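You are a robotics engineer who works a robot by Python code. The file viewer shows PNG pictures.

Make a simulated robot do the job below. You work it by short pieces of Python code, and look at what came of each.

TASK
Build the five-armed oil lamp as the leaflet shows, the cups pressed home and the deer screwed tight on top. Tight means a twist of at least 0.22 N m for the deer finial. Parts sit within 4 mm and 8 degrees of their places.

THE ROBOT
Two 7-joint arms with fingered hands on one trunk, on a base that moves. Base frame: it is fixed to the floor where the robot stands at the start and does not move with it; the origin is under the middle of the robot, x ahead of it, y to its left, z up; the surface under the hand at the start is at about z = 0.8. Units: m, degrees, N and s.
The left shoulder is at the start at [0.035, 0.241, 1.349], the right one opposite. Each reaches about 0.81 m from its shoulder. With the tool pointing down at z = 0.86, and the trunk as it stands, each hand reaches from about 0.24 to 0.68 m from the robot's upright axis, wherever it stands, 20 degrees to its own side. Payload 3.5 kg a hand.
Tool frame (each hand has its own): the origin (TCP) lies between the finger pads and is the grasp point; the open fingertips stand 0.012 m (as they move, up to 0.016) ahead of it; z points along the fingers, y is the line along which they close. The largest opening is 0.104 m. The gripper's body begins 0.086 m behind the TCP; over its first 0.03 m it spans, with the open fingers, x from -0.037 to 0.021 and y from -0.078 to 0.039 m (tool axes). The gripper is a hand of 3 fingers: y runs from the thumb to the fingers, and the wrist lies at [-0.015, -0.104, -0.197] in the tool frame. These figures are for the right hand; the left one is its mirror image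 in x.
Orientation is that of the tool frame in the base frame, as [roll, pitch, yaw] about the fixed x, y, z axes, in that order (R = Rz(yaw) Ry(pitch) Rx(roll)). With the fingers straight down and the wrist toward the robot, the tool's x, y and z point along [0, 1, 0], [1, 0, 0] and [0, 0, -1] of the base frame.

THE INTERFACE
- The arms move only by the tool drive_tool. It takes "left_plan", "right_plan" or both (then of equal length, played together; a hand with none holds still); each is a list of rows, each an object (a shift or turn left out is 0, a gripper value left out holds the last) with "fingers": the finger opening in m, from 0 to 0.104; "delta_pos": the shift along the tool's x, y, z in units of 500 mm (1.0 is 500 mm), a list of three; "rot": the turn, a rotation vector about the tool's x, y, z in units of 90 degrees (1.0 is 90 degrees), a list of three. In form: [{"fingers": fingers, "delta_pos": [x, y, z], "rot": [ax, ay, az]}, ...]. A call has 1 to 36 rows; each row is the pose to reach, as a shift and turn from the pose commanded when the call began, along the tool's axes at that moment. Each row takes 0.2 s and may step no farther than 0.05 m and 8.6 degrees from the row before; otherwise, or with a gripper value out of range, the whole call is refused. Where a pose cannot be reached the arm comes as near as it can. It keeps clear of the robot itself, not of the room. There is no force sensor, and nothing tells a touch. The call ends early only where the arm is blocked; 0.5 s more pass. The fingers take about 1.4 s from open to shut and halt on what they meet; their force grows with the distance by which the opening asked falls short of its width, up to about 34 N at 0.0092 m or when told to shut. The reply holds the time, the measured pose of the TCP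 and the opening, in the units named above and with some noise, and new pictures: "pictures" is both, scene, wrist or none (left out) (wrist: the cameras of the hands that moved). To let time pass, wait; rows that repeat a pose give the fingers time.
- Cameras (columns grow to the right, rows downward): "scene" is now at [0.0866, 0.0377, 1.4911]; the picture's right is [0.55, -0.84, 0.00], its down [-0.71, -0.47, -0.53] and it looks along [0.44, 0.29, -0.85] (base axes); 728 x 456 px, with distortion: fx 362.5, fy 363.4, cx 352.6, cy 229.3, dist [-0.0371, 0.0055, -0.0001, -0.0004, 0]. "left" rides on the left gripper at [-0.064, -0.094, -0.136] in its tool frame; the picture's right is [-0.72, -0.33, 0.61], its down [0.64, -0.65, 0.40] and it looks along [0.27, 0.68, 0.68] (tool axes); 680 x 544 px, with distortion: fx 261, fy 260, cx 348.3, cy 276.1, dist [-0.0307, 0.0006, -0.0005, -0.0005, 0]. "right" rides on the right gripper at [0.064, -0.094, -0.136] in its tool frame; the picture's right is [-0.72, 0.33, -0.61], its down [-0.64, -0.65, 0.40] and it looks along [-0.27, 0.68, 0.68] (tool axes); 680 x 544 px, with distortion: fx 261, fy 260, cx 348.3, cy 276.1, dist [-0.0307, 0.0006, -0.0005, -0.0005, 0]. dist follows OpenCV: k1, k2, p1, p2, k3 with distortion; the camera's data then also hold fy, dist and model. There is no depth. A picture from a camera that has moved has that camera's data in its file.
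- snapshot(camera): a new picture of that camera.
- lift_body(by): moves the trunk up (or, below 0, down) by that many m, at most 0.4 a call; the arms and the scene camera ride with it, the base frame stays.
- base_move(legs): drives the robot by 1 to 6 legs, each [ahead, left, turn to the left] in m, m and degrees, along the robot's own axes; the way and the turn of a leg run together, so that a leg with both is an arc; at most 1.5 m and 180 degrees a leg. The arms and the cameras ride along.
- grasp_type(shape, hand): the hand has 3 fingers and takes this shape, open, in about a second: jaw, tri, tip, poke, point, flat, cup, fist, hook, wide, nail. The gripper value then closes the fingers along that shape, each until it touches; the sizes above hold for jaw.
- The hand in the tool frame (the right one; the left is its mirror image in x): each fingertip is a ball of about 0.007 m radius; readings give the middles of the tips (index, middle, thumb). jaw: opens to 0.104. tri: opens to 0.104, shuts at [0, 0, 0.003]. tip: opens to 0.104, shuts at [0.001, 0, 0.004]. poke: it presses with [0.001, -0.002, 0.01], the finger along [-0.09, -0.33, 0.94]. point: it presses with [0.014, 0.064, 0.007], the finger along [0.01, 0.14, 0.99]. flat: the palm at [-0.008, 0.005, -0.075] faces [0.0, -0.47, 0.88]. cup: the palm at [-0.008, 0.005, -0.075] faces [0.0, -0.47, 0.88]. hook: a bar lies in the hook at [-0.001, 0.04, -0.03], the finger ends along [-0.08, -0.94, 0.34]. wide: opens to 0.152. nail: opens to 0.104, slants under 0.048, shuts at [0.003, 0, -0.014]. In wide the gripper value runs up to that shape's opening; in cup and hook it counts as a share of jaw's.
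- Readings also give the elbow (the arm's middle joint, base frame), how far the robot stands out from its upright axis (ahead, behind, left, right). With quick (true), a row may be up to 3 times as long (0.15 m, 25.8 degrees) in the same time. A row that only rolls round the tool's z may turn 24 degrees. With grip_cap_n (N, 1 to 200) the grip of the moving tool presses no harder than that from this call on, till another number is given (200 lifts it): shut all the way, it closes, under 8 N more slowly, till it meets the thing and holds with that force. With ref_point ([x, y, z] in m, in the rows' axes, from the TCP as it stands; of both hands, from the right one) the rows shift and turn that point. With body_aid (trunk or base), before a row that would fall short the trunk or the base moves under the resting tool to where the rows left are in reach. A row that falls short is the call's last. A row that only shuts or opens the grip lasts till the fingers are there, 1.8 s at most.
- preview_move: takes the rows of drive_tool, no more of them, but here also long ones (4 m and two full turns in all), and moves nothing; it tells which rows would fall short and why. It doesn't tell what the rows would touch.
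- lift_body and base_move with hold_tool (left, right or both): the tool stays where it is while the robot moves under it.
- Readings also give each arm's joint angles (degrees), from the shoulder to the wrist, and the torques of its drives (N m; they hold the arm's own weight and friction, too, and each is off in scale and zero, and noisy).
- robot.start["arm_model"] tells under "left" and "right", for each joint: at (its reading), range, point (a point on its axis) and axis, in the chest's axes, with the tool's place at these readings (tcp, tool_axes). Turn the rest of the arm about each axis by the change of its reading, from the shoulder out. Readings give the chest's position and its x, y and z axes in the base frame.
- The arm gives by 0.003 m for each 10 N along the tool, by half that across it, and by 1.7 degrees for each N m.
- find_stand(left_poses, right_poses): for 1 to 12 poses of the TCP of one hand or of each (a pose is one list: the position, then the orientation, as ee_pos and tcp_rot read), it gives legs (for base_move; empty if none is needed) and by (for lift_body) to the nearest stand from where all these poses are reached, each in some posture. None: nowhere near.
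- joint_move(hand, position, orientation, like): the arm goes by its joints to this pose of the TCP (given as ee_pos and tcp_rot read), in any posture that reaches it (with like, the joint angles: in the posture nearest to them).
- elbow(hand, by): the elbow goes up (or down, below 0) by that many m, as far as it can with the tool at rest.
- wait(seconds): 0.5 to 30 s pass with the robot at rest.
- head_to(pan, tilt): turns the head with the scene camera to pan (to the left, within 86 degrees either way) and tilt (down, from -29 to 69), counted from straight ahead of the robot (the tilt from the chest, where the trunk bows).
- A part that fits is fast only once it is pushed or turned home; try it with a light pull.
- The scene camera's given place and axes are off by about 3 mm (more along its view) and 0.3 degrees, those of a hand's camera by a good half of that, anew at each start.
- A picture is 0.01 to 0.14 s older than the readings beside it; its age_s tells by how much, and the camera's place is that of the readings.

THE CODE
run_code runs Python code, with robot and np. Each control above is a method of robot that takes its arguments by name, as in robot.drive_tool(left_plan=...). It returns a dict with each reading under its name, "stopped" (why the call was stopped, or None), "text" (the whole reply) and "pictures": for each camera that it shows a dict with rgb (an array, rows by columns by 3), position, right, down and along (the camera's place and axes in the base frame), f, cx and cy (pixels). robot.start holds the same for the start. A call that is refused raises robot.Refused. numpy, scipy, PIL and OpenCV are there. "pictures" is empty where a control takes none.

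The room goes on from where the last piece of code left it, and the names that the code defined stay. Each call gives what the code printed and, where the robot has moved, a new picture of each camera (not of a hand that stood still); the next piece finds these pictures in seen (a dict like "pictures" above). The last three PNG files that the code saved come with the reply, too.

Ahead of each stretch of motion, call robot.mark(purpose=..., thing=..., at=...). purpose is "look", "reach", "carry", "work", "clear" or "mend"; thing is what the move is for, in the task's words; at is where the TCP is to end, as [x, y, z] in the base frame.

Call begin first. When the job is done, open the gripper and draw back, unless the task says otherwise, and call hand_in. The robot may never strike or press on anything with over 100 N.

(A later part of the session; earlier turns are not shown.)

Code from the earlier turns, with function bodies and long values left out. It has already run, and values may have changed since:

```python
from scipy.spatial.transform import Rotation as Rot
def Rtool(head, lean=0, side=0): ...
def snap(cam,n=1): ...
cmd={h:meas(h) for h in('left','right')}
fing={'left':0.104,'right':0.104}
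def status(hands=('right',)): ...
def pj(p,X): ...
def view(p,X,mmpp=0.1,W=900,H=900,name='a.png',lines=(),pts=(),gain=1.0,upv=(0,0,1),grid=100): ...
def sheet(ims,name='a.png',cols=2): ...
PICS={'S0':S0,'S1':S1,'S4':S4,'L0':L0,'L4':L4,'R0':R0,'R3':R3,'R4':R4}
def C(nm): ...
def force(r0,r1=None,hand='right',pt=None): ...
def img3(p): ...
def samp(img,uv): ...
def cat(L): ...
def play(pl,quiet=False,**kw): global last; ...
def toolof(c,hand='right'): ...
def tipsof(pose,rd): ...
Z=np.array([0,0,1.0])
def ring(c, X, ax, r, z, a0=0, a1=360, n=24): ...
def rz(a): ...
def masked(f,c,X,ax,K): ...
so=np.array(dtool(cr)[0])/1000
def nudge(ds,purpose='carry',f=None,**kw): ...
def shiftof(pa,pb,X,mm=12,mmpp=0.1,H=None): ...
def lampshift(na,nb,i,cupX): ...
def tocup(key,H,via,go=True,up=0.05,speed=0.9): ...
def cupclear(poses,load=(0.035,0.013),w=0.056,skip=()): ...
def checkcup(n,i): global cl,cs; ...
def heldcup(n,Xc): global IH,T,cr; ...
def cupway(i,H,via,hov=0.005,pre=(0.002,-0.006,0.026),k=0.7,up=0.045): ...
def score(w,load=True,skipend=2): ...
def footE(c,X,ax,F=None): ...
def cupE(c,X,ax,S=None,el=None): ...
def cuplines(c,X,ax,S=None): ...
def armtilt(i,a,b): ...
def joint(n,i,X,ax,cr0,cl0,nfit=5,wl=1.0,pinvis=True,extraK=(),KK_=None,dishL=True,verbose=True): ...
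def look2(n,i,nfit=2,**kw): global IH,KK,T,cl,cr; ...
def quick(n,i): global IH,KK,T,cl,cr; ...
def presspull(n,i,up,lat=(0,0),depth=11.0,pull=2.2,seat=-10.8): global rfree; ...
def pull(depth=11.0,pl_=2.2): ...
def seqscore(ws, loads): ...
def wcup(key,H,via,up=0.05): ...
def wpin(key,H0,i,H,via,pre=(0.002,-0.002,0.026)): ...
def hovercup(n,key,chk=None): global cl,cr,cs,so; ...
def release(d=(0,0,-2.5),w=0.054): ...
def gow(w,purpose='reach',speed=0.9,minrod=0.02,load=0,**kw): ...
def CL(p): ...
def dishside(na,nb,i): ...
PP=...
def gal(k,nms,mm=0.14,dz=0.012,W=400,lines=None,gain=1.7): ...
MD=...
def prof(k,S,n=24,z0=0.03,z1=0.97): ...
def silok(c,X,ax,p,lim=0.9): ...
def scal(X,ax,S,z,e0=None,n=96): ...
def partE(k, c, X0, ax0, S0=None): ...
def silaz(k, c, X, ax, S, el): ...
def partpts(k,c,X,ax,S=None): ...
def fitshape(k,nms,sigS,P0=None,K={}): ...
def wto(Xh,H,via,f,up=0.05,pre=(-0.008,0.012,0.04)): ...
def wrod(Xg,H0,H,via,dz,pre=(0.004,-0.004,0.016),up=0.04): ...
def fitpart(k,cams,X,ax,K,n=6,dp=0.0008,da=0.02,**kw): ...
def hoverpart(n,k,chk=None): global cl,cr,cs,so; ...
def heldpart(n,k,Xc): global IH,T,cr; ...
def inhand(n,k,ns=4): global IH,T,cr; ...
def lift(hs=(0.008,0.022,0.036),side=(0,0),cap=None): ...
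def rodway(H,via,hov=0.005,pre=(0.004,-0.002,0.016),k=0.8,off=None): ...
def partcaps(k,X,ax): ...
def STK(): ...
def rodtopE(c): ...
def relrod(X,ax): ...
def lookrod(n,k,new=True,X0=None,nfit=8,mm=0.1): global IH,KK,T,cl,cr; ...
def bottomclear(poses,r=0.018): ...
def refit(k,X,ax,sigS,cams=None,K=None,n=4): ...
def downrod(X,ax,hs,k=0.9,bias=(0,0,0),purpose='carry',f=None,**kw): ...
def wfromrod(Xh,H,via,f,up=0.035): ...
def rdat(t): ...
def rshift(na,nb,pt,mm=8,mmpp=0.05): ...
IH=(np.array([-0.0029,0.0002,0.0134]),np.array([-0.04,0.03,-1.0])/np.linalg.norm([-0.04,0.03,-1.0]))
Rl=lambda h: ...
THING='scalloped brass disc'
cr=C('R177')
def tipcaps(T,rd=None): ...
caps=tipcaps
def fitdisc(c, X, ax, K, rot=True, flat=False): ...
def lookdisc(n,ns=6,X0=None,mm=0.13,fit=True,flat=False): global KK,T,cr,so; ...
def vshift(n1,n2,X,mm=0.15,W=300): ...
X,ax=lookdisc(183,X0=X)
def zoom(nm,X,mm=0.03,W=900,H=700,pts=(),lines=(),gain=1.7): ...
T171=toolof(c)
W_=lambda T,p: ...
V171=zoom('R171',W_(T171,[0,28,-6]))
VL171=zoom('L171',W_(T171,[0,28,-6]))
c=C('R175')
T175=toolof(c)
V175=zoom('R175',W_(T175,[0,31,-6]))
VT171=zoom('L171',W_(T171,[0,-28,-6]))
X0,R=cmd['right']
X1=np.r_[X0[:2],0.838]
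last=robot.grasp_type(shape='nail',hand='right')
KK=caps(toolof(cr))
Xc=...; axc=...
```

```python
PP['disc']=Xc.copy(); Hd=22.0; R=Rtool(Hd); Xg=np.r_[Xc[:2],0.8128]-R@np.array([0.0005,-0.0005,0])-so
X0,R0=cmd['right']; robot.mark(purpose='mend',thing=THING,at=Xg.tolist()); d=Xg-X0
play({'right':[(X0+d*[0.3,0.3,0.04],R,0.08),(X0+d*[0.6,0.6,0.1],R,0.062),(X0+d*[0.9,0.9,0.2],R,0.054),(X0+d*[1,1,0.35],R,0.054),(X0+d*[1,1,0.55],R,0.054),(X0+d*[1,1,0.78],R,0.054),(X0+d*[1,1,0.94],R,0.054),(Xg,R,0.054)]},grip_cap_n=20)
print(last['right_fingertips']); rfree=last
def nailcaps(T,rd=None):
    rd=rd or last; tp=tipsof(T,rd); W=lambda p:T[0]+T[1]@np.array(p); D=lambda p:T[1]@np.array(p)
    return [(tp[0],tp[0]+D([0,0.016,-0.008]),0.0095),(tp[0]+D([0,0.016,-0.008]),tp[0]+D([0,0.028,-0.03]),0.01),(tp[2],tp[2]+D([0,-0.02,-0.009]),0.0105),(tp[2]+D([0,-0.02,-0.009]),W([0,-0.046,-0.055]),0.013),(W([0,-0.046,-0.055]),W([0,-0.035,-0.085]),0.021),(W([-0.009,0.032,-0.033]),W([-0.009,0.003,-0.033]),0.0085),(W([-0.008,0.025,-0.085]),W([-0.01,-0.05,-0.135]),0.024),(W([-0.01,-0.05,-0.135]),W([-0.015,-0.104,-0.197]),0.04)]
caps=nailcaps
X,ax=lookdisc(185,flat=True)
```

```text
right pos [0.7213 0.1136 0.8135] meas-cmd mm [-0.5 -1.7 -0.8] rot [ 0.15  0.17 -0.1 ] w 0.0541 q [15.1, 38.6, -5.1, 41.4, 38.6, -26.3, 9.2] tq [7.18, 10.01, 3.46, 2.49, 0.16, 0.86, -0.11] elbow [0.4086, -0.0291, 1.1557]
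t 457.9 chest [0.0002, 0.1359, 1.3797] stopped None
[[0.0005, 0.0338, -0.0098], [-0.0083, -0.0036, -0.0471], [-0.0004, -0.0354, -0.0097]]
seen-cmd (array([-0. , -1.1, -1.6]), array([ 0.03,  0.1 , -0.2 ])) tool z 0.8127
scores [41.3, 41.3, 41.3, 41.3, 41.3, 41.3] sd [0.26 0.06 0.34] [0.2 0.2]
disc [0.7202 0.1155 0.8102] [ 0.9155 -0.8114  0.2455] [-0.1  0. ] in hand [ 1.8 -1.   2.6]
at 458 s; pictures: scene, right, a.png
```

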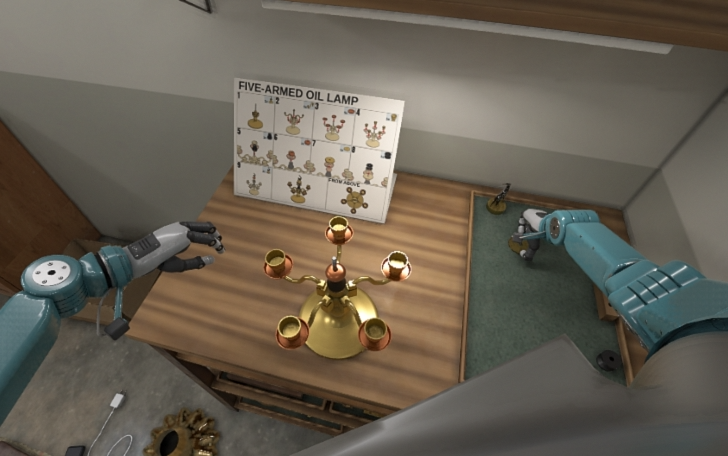

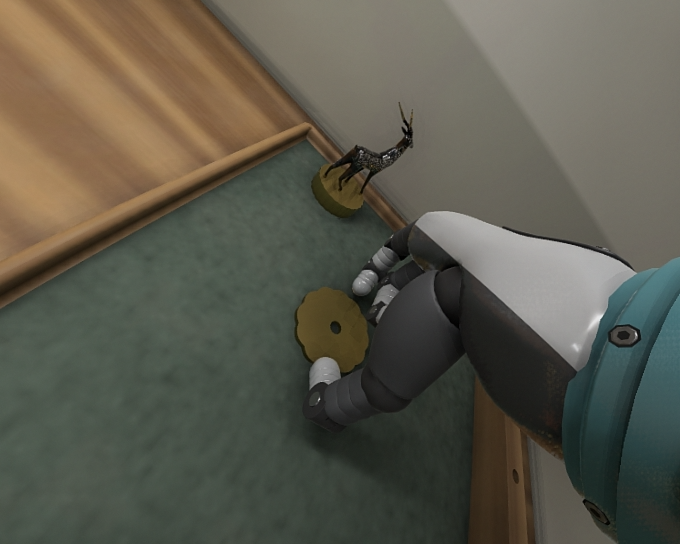

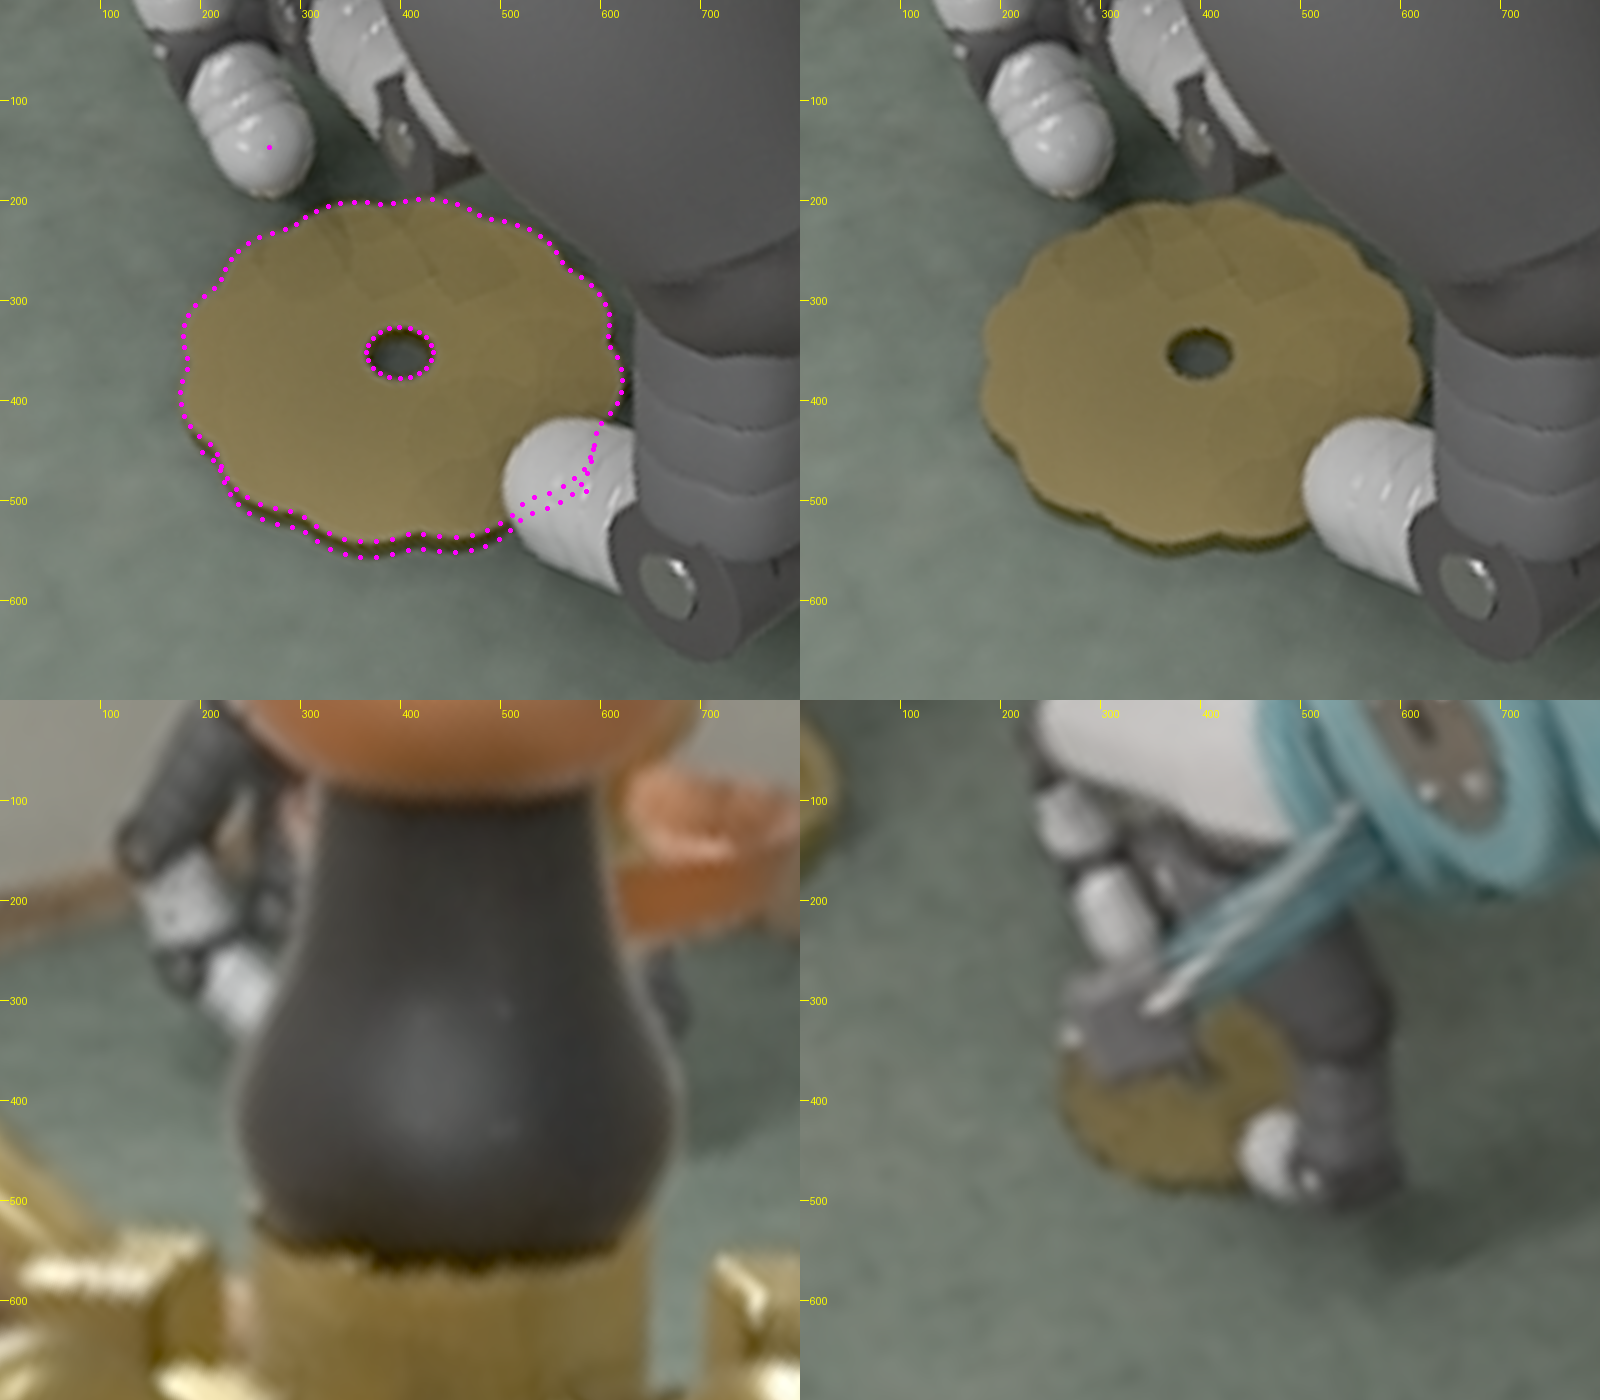

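```python
sh=cmd['right'][1]@np.array([0,-0.9,0])
nudge([sh*0.6+[0,0,-2.5],sh+[0,0,-5.5],sh+[0,0,-8.5],sh+[0,0,-10.3]],'mend')
X,ax=lookdisc(186,X0=X,flat=True)
```

```text
right pos [0.7215 0.1139 0.8061] meas-cmd mm [ 0.5 -1.1  2.1] rot [ 0.15  0.17 -0.1 ] w 0.0535 q [17.0, 37.9, -5.9, 37.6, 40.6, -24.4, 6.3] tq [5.75, 8.84, 2.69, 1.17, -0.03, 0.53, -0.14] elbow [0.4097, -0.019, 1.152]
t 459.2 chest [-0.0015, 0.1359, 1.3789] stopped None
force [-1.9793  0.0584  6.224 ] vs free [-1.9793  0.0584  6.224 ] [[0.0005, 0.0338, -0.0098], [-0.0083, -0.0036, -0.0471], [0.0001, -0.0347, -0.0115]]
seen-cmd (array([ 0.2, -0.1,  2.2]), array([ 0.  ,  0.05, -0.12])) tool z 0.8062
scores [41.2, 41.2, 41.2, 41.2, 41.2, 23.5] sd [0.29 0.06 0.38] [0.2 0.2]
disc [0.7199 0.1159 0.8101] [-0.2601  0.4198 -0.0504] [-0. -0.] in hand [ 1.4 -0.8 -3.9]
at 459 s; pictures: scene, right, a.png
```

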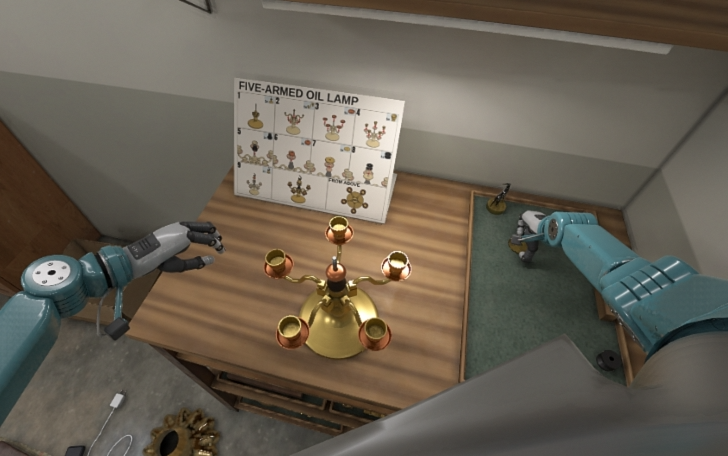

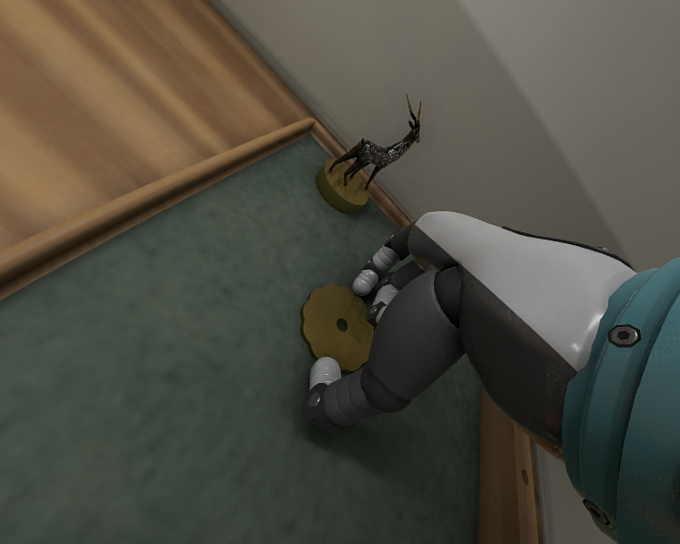

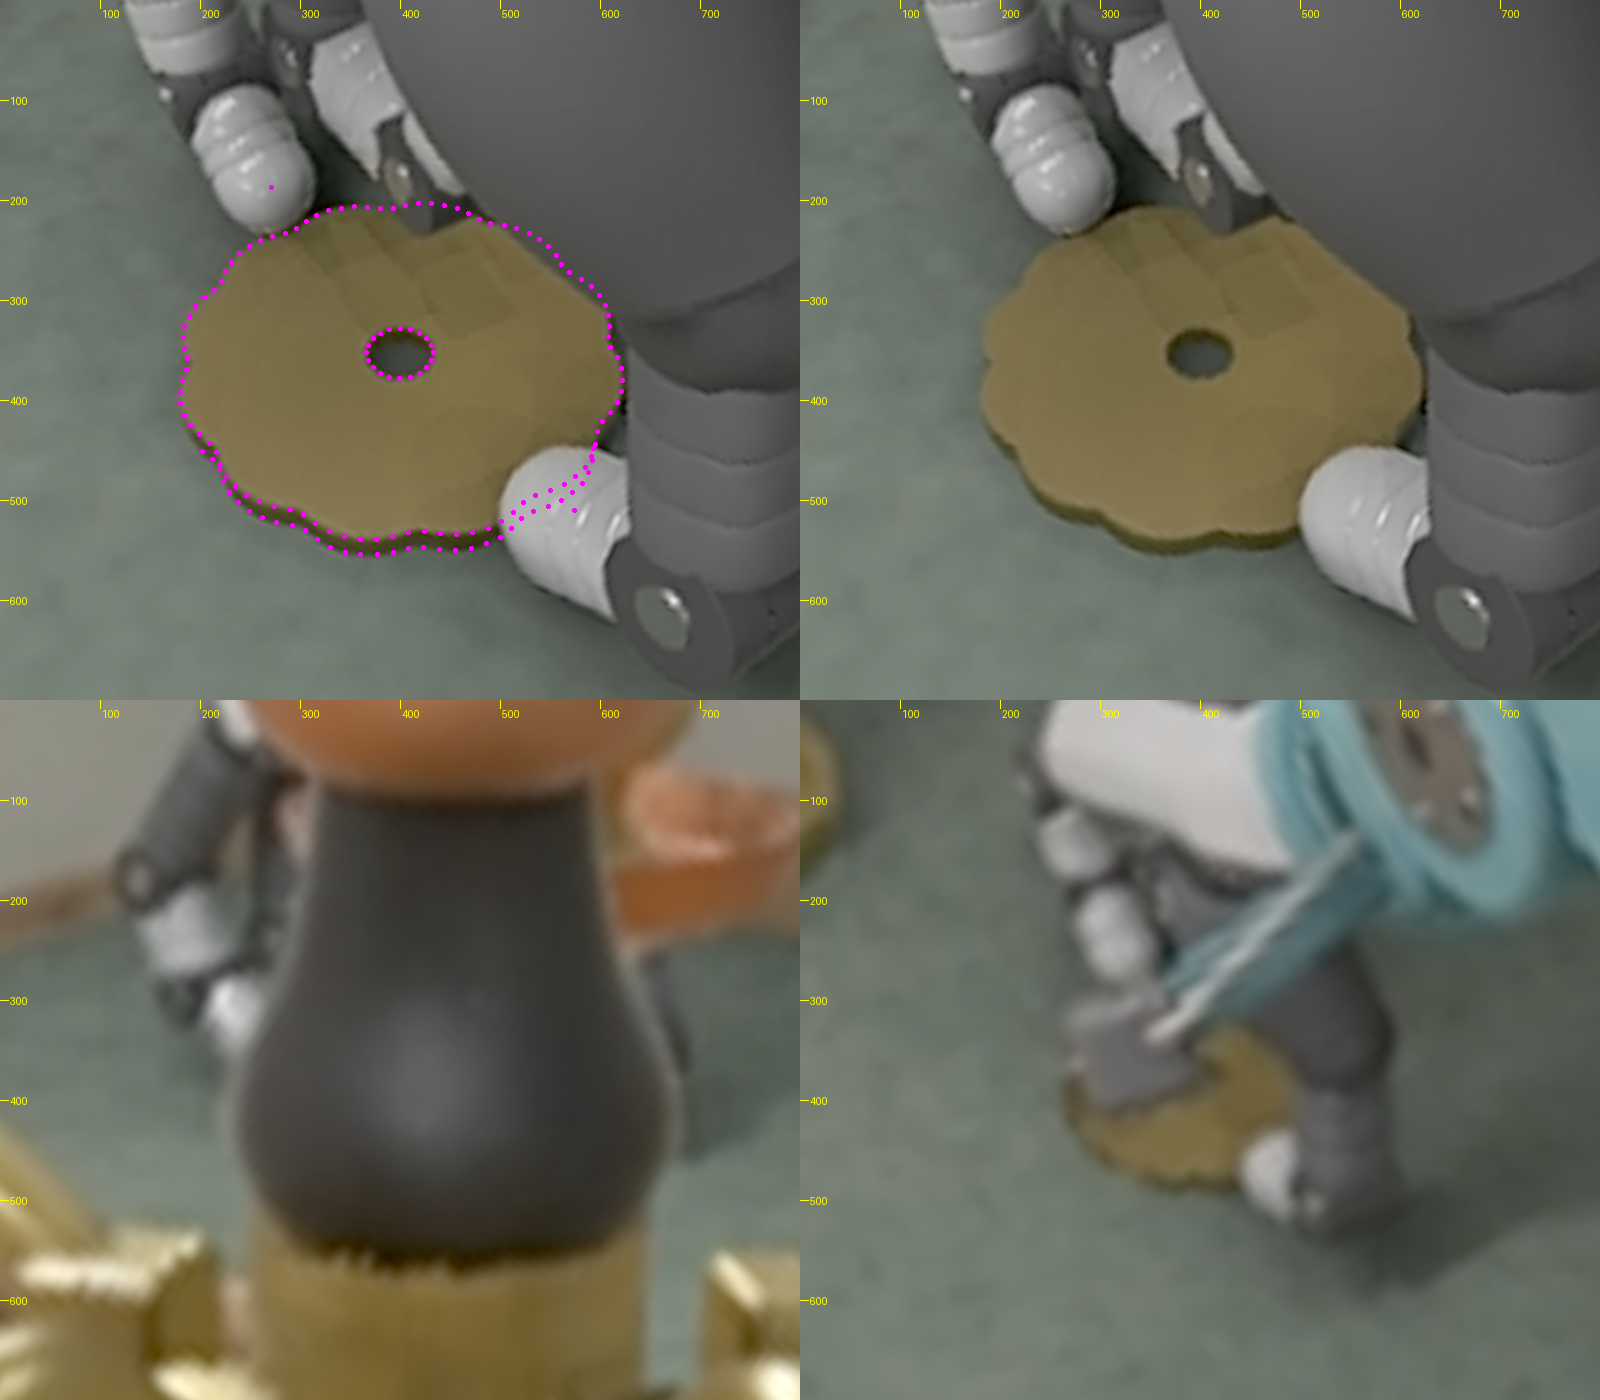

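```python
X0,R=cmd['right']; X1=X0+[0,0,-0.0035]
robot.mark(purpose='mend',thing=THING,at=X1.tolist())
play({'right':[(X0+[0,0,-0.002],R,0.054),(X0+[0,0,-0.003],R,0.047),(X1,R,0.040),(X1,R,0.034),(X1,R,0.030)]},grip_cap_n=20); print(last['right_fingertips'],force(rfree)[0])
X,ax=lookdisc(187,X0=X)
```

```text
right pos [0.7224 0.1138 0.8038] meas-cmd mm [ 1.4 -1.2  3.3] rot [ 0.19  0.07 -0.1 ] w 0.0496 q [18.1, 37.6, -6.4, 35.4, 41.9, -23.4, 4.3] tq [5.13, 7.09, 2.17, 1.55, 0.2, 0.35, -0.09] elbow [0.4093, -0.0141, 1.1572]
t 460.5 chest [-0.0018, 0.1356, 1.3789] stopped None
[[0.0016, 0.0321, -0.0134], [-0.0084, -0.0036, -0.0506], [-0.0007, -0.0336, -0.0135]] [-0.9749 -1.6925  7.8924]
seen-cmd (array([ 2.1, -0.8,  3. ]), array([-0.01, -0.09, -0.18])) tool z 0.8035
scores [41.6, 41.6, 41.6, 41.5, 27.1, 27.1] sd [0.47 0.08 0.54] [0.4 0.4]
disc [0.722  0.1157 0.8099] [ 2.1019 -0.2361 -0.219 ] [-0.2  0.1] in hand [ 1.8 -0.5 -6.4]
at 461 s; pictures: scene, right, a.png
```

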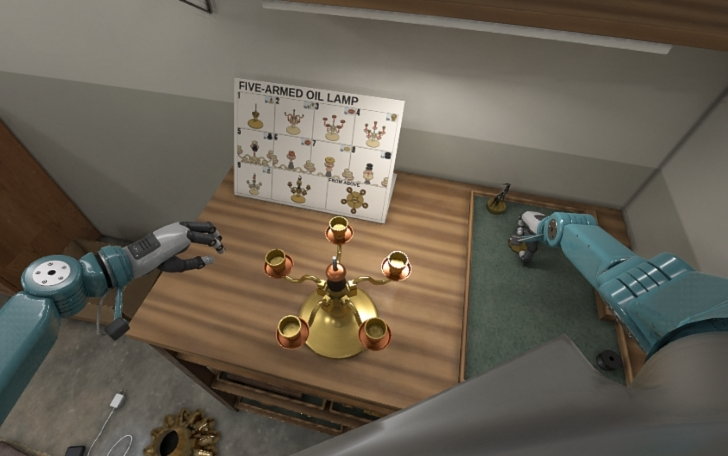

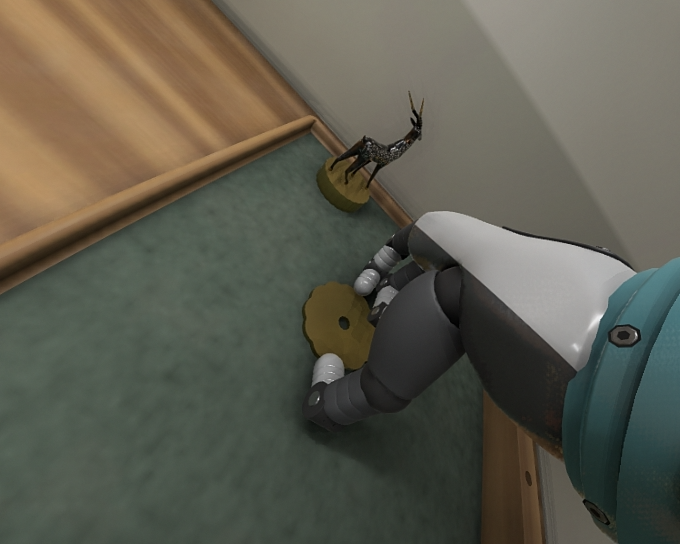

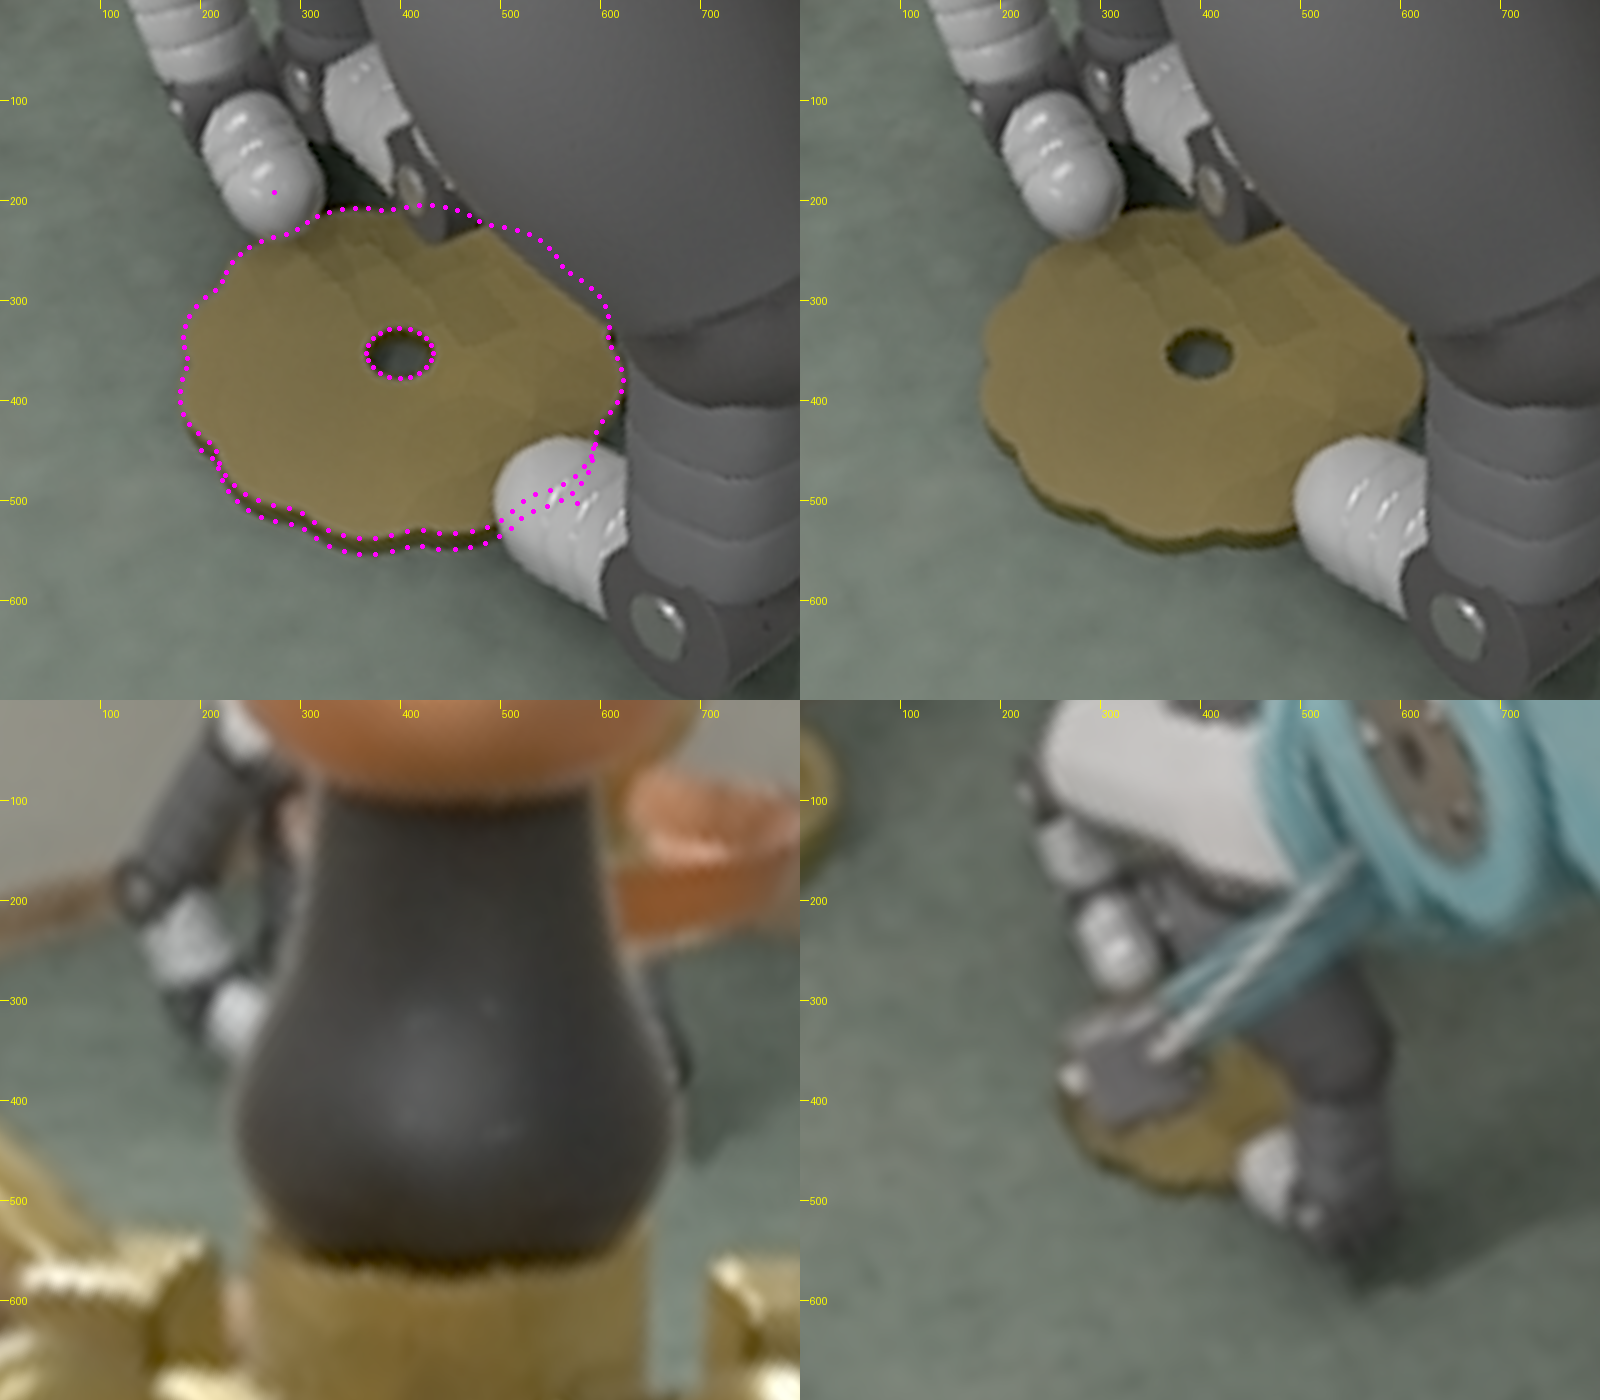

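```python
PICS['R188']=snap('right',12); cr=C('R188'); T=toolof(cr); tp=tipsof(T,last)
ims=[]
for nm in ('R177','R188'):
  c=C(nm); Tn=toolof(c); dz=-7 if nm=='R177' else -9.5
  for y in (31,-31):
    ims.append(view(c,W_(Tn,[0,y,dz]),0.045,700,600,None,gain=1.7,upv=(0,0,1))['im'])
sheet(ims,'a.png',2)
```

```text
at 461 s; pictures: a.png
```

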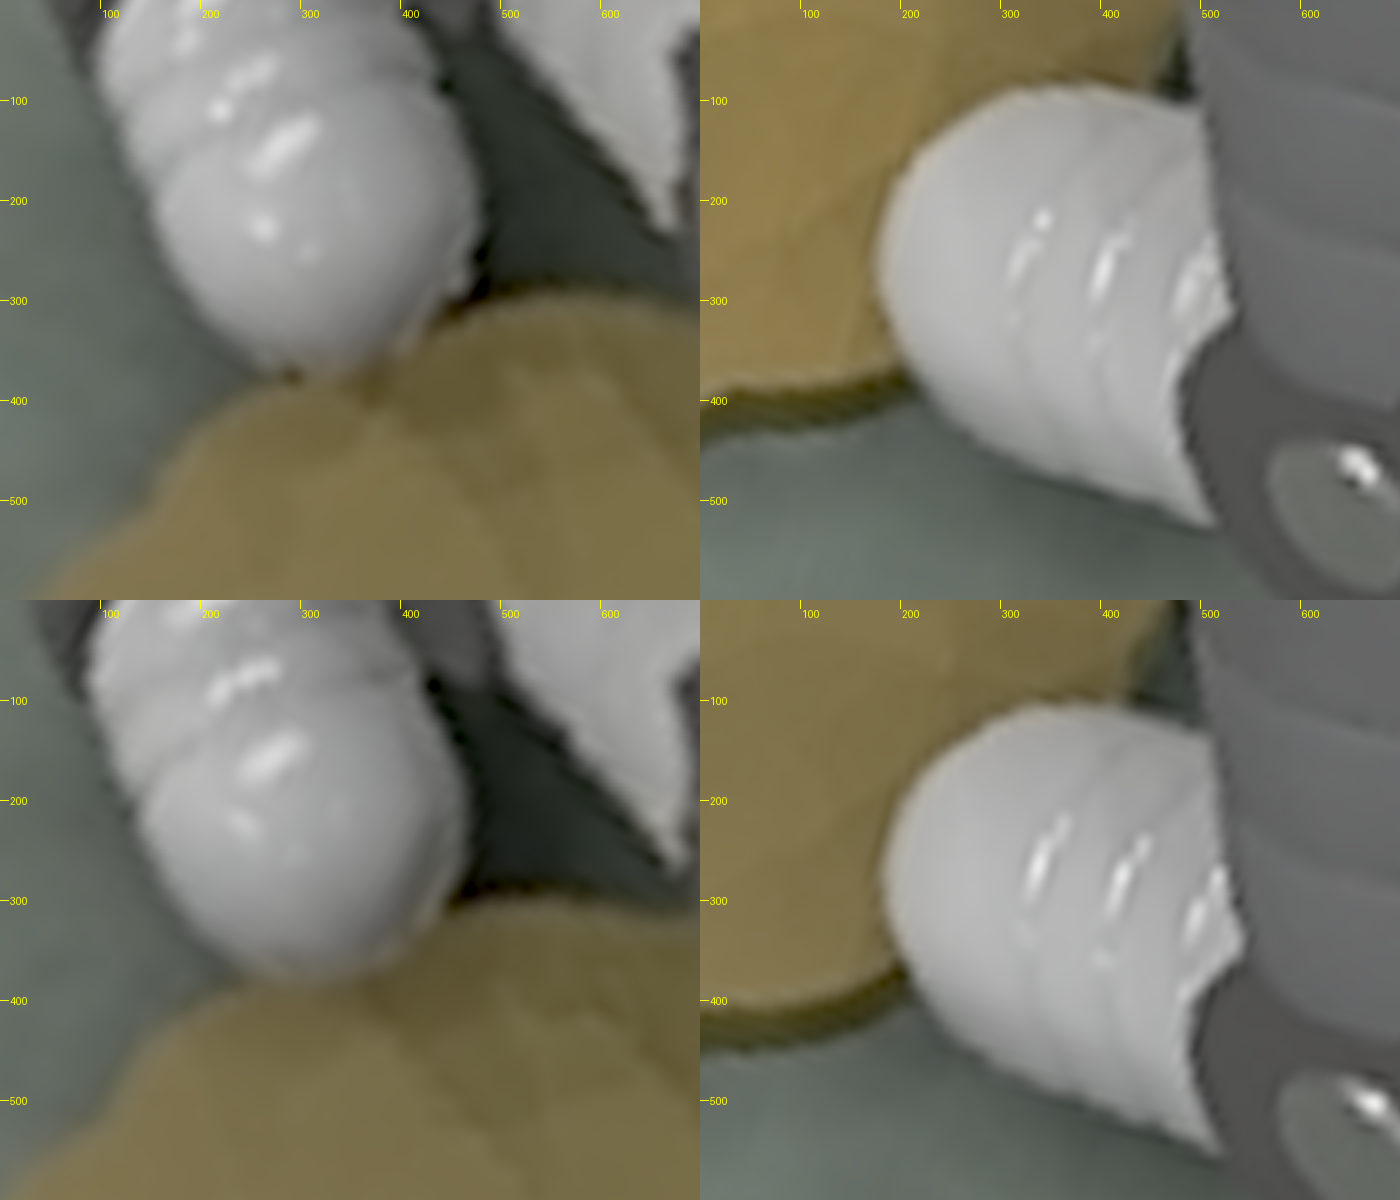

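```python
nudge([(0,0,1.5),(0,0,3.5),(0,0,5.5),(0,0,8),(0,0,10.5)],'carry'); print(last['right_width'])
X,ax=lookdisc(189,X0=X+[-0.001,0,0.0055])
```

```text
right pos [0.7205 0.113  0.8103] meas-cmd mm [-0.5 -2.  -0.7] rot [ 0.11  0.26 -0.1 ] w 0.0502 q [15.5, 38.3, -5.3, 40.5, 38.8, -25.8, 8.6] tq [7.53, 11.16, 3.83, 2.62, 0.12, 0.92, -0.11] elbow [0.4094, -0.023, 1.1536]
t 462.0 chest [0.0002, 0.1359, 1.3789] stopped None
force [  1.578    2.4777 -10.3357] vs free [ 0.8531  0.9942 -2.9023] [[0.0011, 0.0318, -0.0119], [-0.0091, -0.0038, -0.0529], [0.0012, -0.0336, -0.0126]]
0.0502
seen-cmd (array([-0.2, -0.3, -1.1]), array([-0.05,  0.12, -0.14])) tool z 0.8099
scores [32.3, 32.2, 32.0, 31.9, 28.3, 23.7] sd [0.49 0.07 0.56] [0.6 0.5]
disc [0.7209 0.1164 0.8134] [-0.1738  0.6824 -2.0149] [1.1 3.8] in hand [ 1.5  0.7 -3.5]
at 462 s; pictures: scene, right, a.png
```

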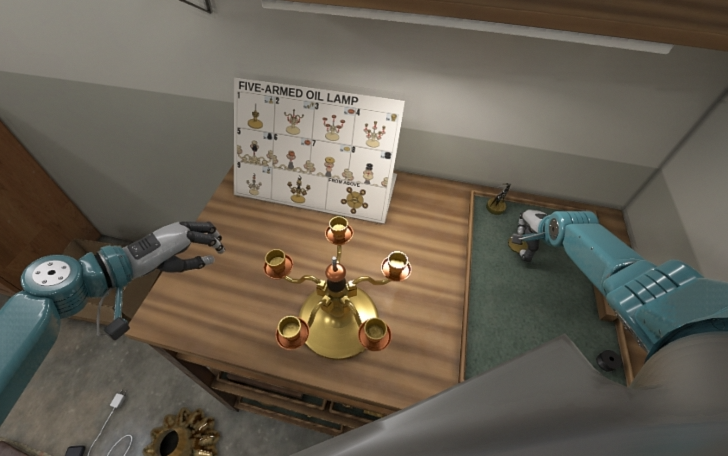

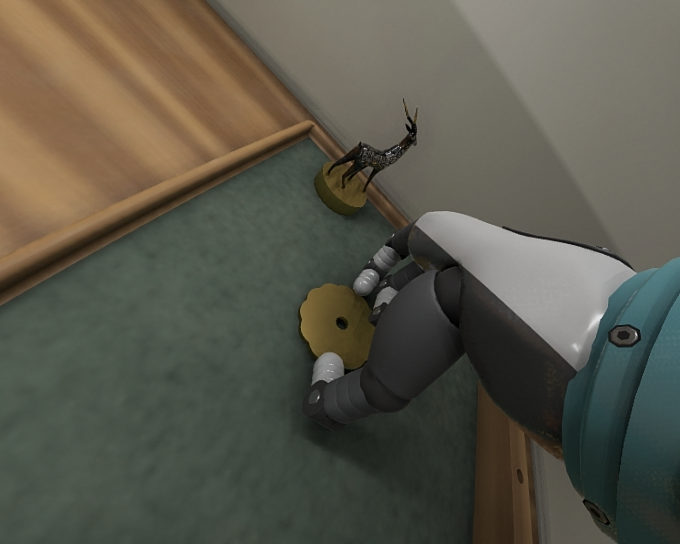

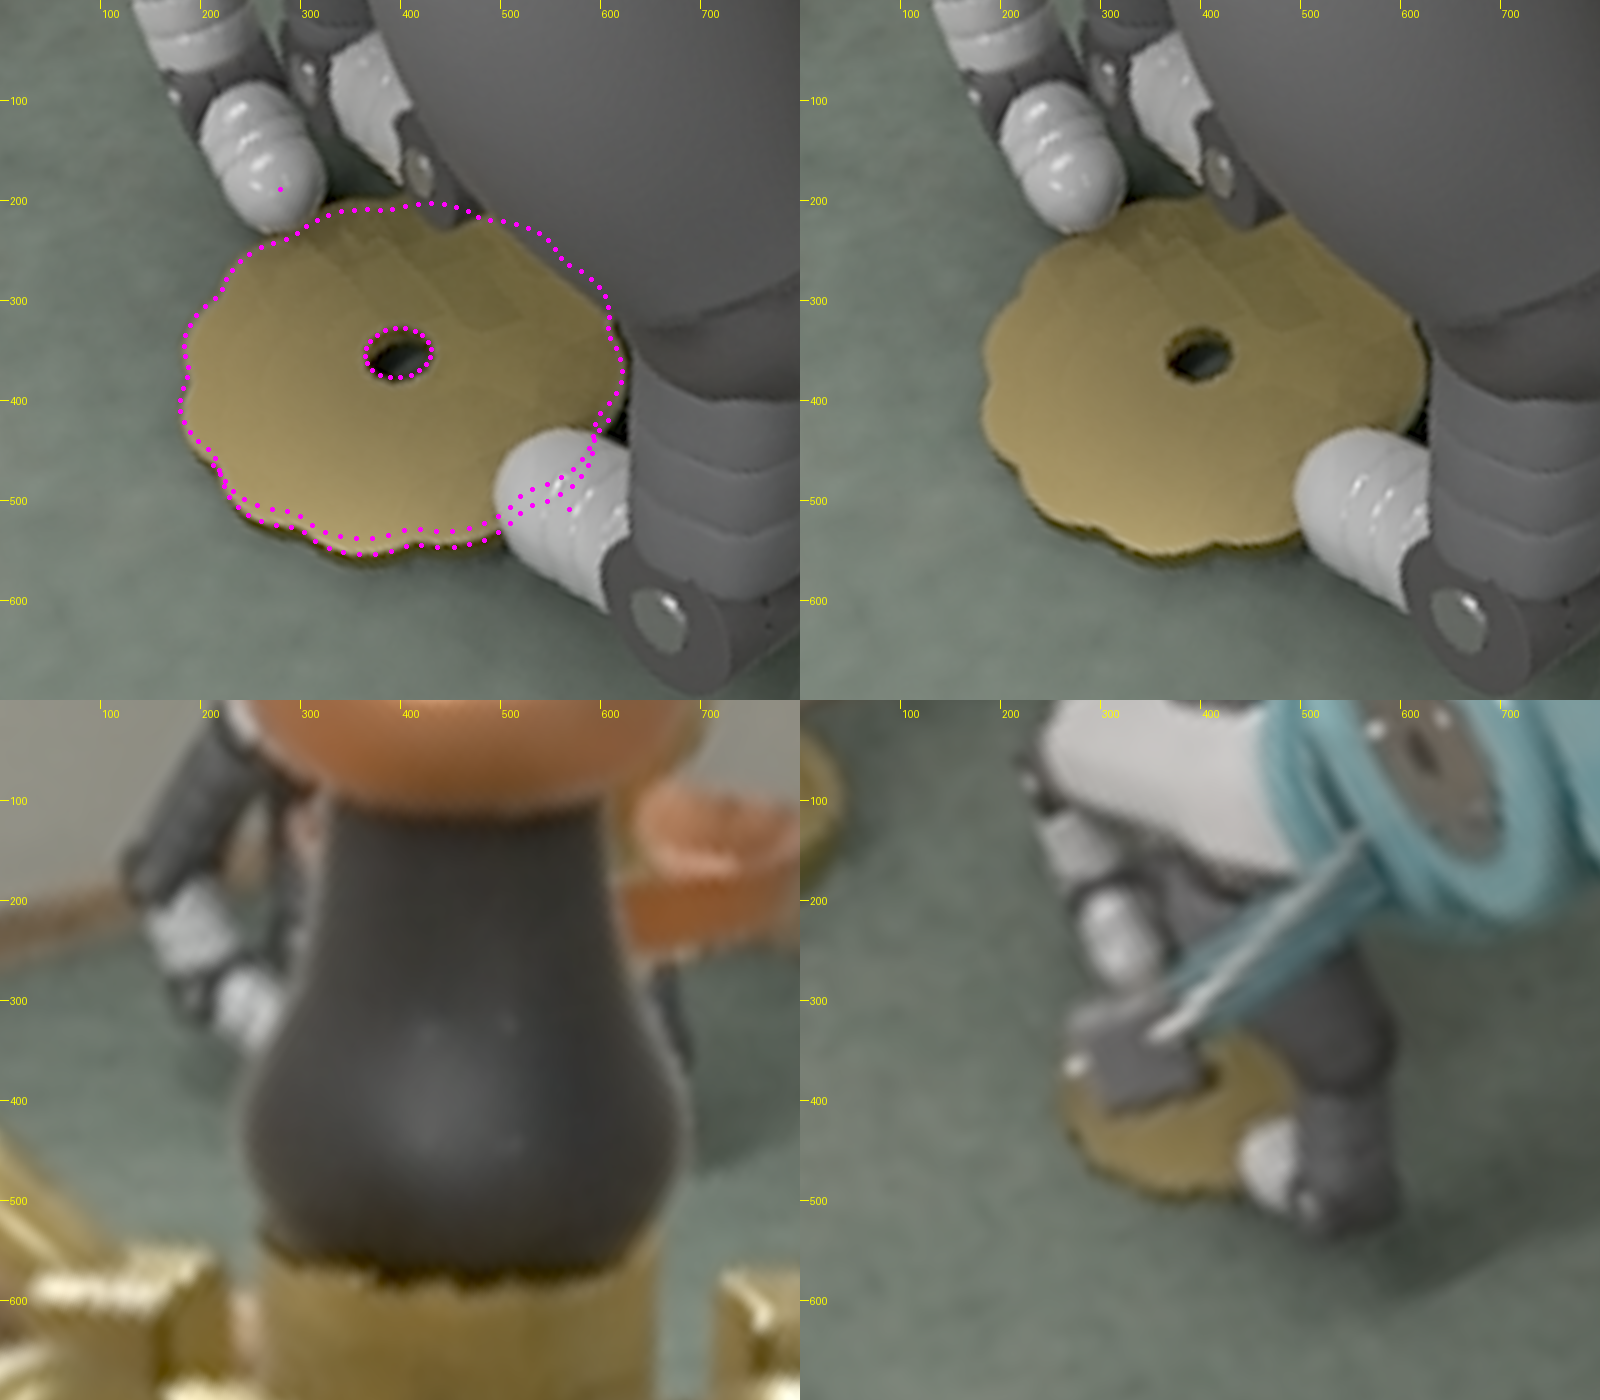

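```python
PICS['R190']=snap('right',12); cr=C('R190'); T=toolof(cr); KK=caps(T)
def discsearch(c,X,T,KK,angs=np.arange(-4,25,2),axis=1):
    best=[]
    im=np.sqrt(np.clip(img3(c),0,None))*16
    def sc(X,ax):
        S=MD['disc']; P_,T_=masked(lambda c,X,ax:cat([scal(X,ax,S,S[0],n=144),ring(c,X,ax,S[1],S[0],n=24)]),c,X,ax,KK)(c,X,ax)
        uv=pj(c,P_); t=pj(c,P_+1e-4*T_)-uv; t/=np.linalg.norm(t,axis=1)[:,None]; n=np.c_[-t[:,1],t[:,0]]
        return np.linalg.norm(samp(im,uv[:,None,:]+0.6*n[:,None,:])-samp(im,uv[:,None,:]-0.6*n[:,None,:]),axis=2).mean()
    from scipy.optimize import minimize
    for a in angs:
        ax0=Rot.from_rotvec(-T[1][:,1]*np.radians(a)).apply(Z)
        def f(p):
            ax=ax0+[p[3]*0.03,p[4]*0.03,0]; ax/=np.linalg.norm(ax); return -sc(X+p[:3]/1000,ax)
        r=minimize(f,np.zeros(5),method='Nelder-Mead',options=dict(initial_simplex=np.r_[np.zeros((1,5)),np.eye(5)*0.8],maxfev=250,xatol=0.02,fatol=0.02))
        p=r.x; ax=ax0+[p[3]*0.03,p[4]*0.03,0]; ax/=np.linalg.norm(ax); best.append((-r.fun,X+p[:3]/1000,ax))
    best.sort(key=lambda b:-b[0])
    for b in best[:4]: print(round(b[0],1),b[1],(T[1].T@(b[1]-T[0])*1000).round(1),np.degrees((T[1].T@b[2])[:2]).round(1))
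    return best[0][1:]
X,ax=discsearch(cr,X,T,KK,angs=(4,8,12,16))
X,ax=fitpart('disc',[cr],X,ax,KK,n=5,dp=0.0005,da=0.01,sp=0.002,sa=0.05); print(X,(T[1].T@(X-T[0])*1000).round(1),np.degrees((T[1].T@ax)[:2]).round(1))
sheet([view(cr,X+[0,0,0.003],0.09,900,800,None,gain=1.6,pts=l)['im'] for l in (partpts('disc',cr,X,ax),())],'a.png',2)
```

```text
84.8 [0.7202 0.1163 0.8143] [ 1.7  0.1 -4.4] [ 8.1 -0.4]
84.1 [0.7207 0.1163 0.8138] [ 1.5  0.5 -3.9] [ 8.5 -0.8]
83.2 [0.721  0.1163 0.8133] [ 1.5  0.8 -3.4] [ 7.9 -1.5]
82.8 [0.7196 0.1164 0.8151] [ 2.  -0.5 -5.2] [8.5 0.4]
scores [43.6, 43.6, 43.6, 43.6, 43.5] sd [0.43 0.06 0.51] [0.5 0.5]
[0.7198 0.1164 0.8147] [ 1.9 -0.2 -4.8] [ 7.9 -0.5]
at 462 s; pictures: a.png
```

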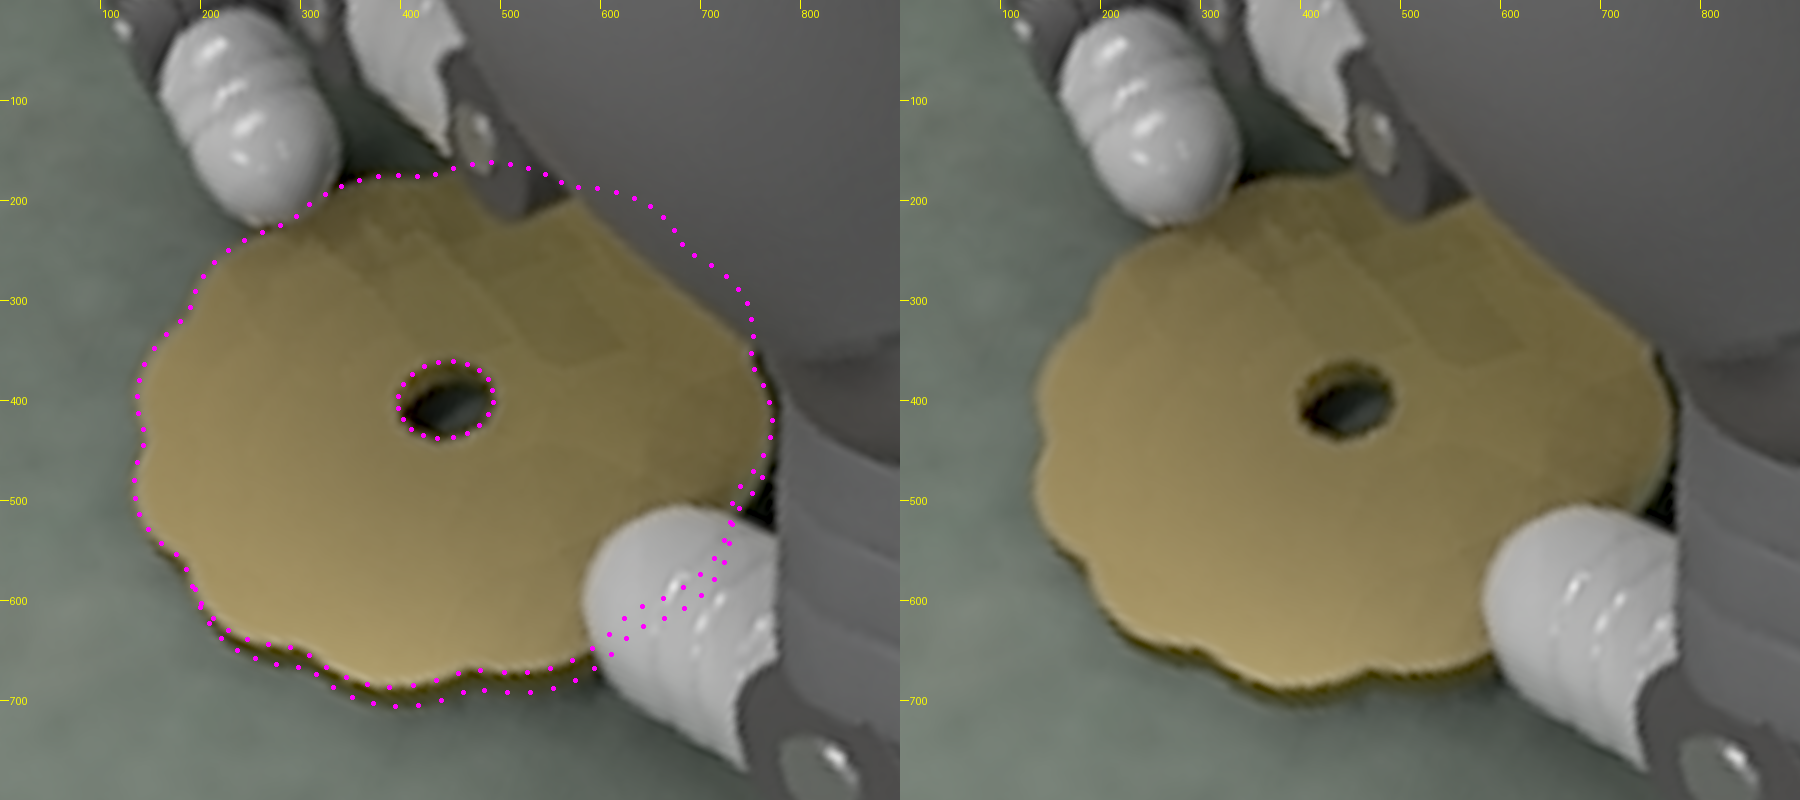

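```python
Xp,axp=X,ax
nudge([(0,0,2),(0,0,4.5),(0,0,6)],'carry'); print(last['right_width'])
def heldDisc(n,X0,angs,ns=6):
    global cr,T,KK,IH
    PICS['R%d'%n]=snap('right',ns); cr=C('R%d'%n); T=toolof(cr); KK=caps(T)
    X,ax=discsearch(cr,X0(T) if callable(X0) else X0,T,KK,angs=angs)
    X,ax=fitpart('disc',[cr],X,ax,KK,n=5,dp=0.0005,da=0.01,sp=0.002,sa=0.05); IH=(T[1].T@(X-T[0]),T[1].T@ax); print(X,(IH[0]*1000).round(1),np.degrees(IH[1][:2]).round(1))
    sheet([view(cr,X+[0,0,0.003],0.1,800,700,None,gain=1.6,pts=l)['im'] for l in (partpts('disc',cr,X,ax),())],'a.png',2); return X,ax
X,ax=heldDisc(191,lambda T:W_(T,[1.9,-0.2,-4.8]),(8,14,20))
```

```text
right pos [0.72   0.1147 0.816 ] meas-cmd mm [-1.  -0.3 -1. ] rot [ 0.06  0.13 -0.1 ] w 0.0503 q [14.0, 38.8, -4.5, 43.5, 37.1, -27.4, 10.9] tq [7.57, 10.5, 3.75, 2.63, 0.13, 0.9, -0.11] elbow [0.4085, -0.0312, 1.1539]
t 463.2 chest [0.0001, 0.1357, 1.3789] stopped None
force [-0.3192 -0.436   1.0913] vs free [ 0.457   0.5038 -1.6709] [[0.0011, 0.0318, -0.0119], [-0.0095, -0.0024, -0.0559], [0.0012, -0.0336, -0.0126]]
0.0503
77.5 [0.719  0.1172 0.8214] [ 2.3 -0.2 -5. ] [7.7 0.5]
77.2 [0.7197 0.1172 0.8206] [ 2.   0.4 -4.2] [8.1 0.2]
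73.9 [0.719  0.1171 0.8219] [ 2.2 -0.3 -5.6] [ 9.  -0.1]
scores [39.3, 39.2, 39.2, 39.2, 39.1] sd [0.47 0.06 0.57] [0.5 0.4]
[0.7191 0.1172 0.8212] [ 2.2 -0.1 -4.8] [7.7 0.2]
at 463 s; pictures: scene, right, a.png
```

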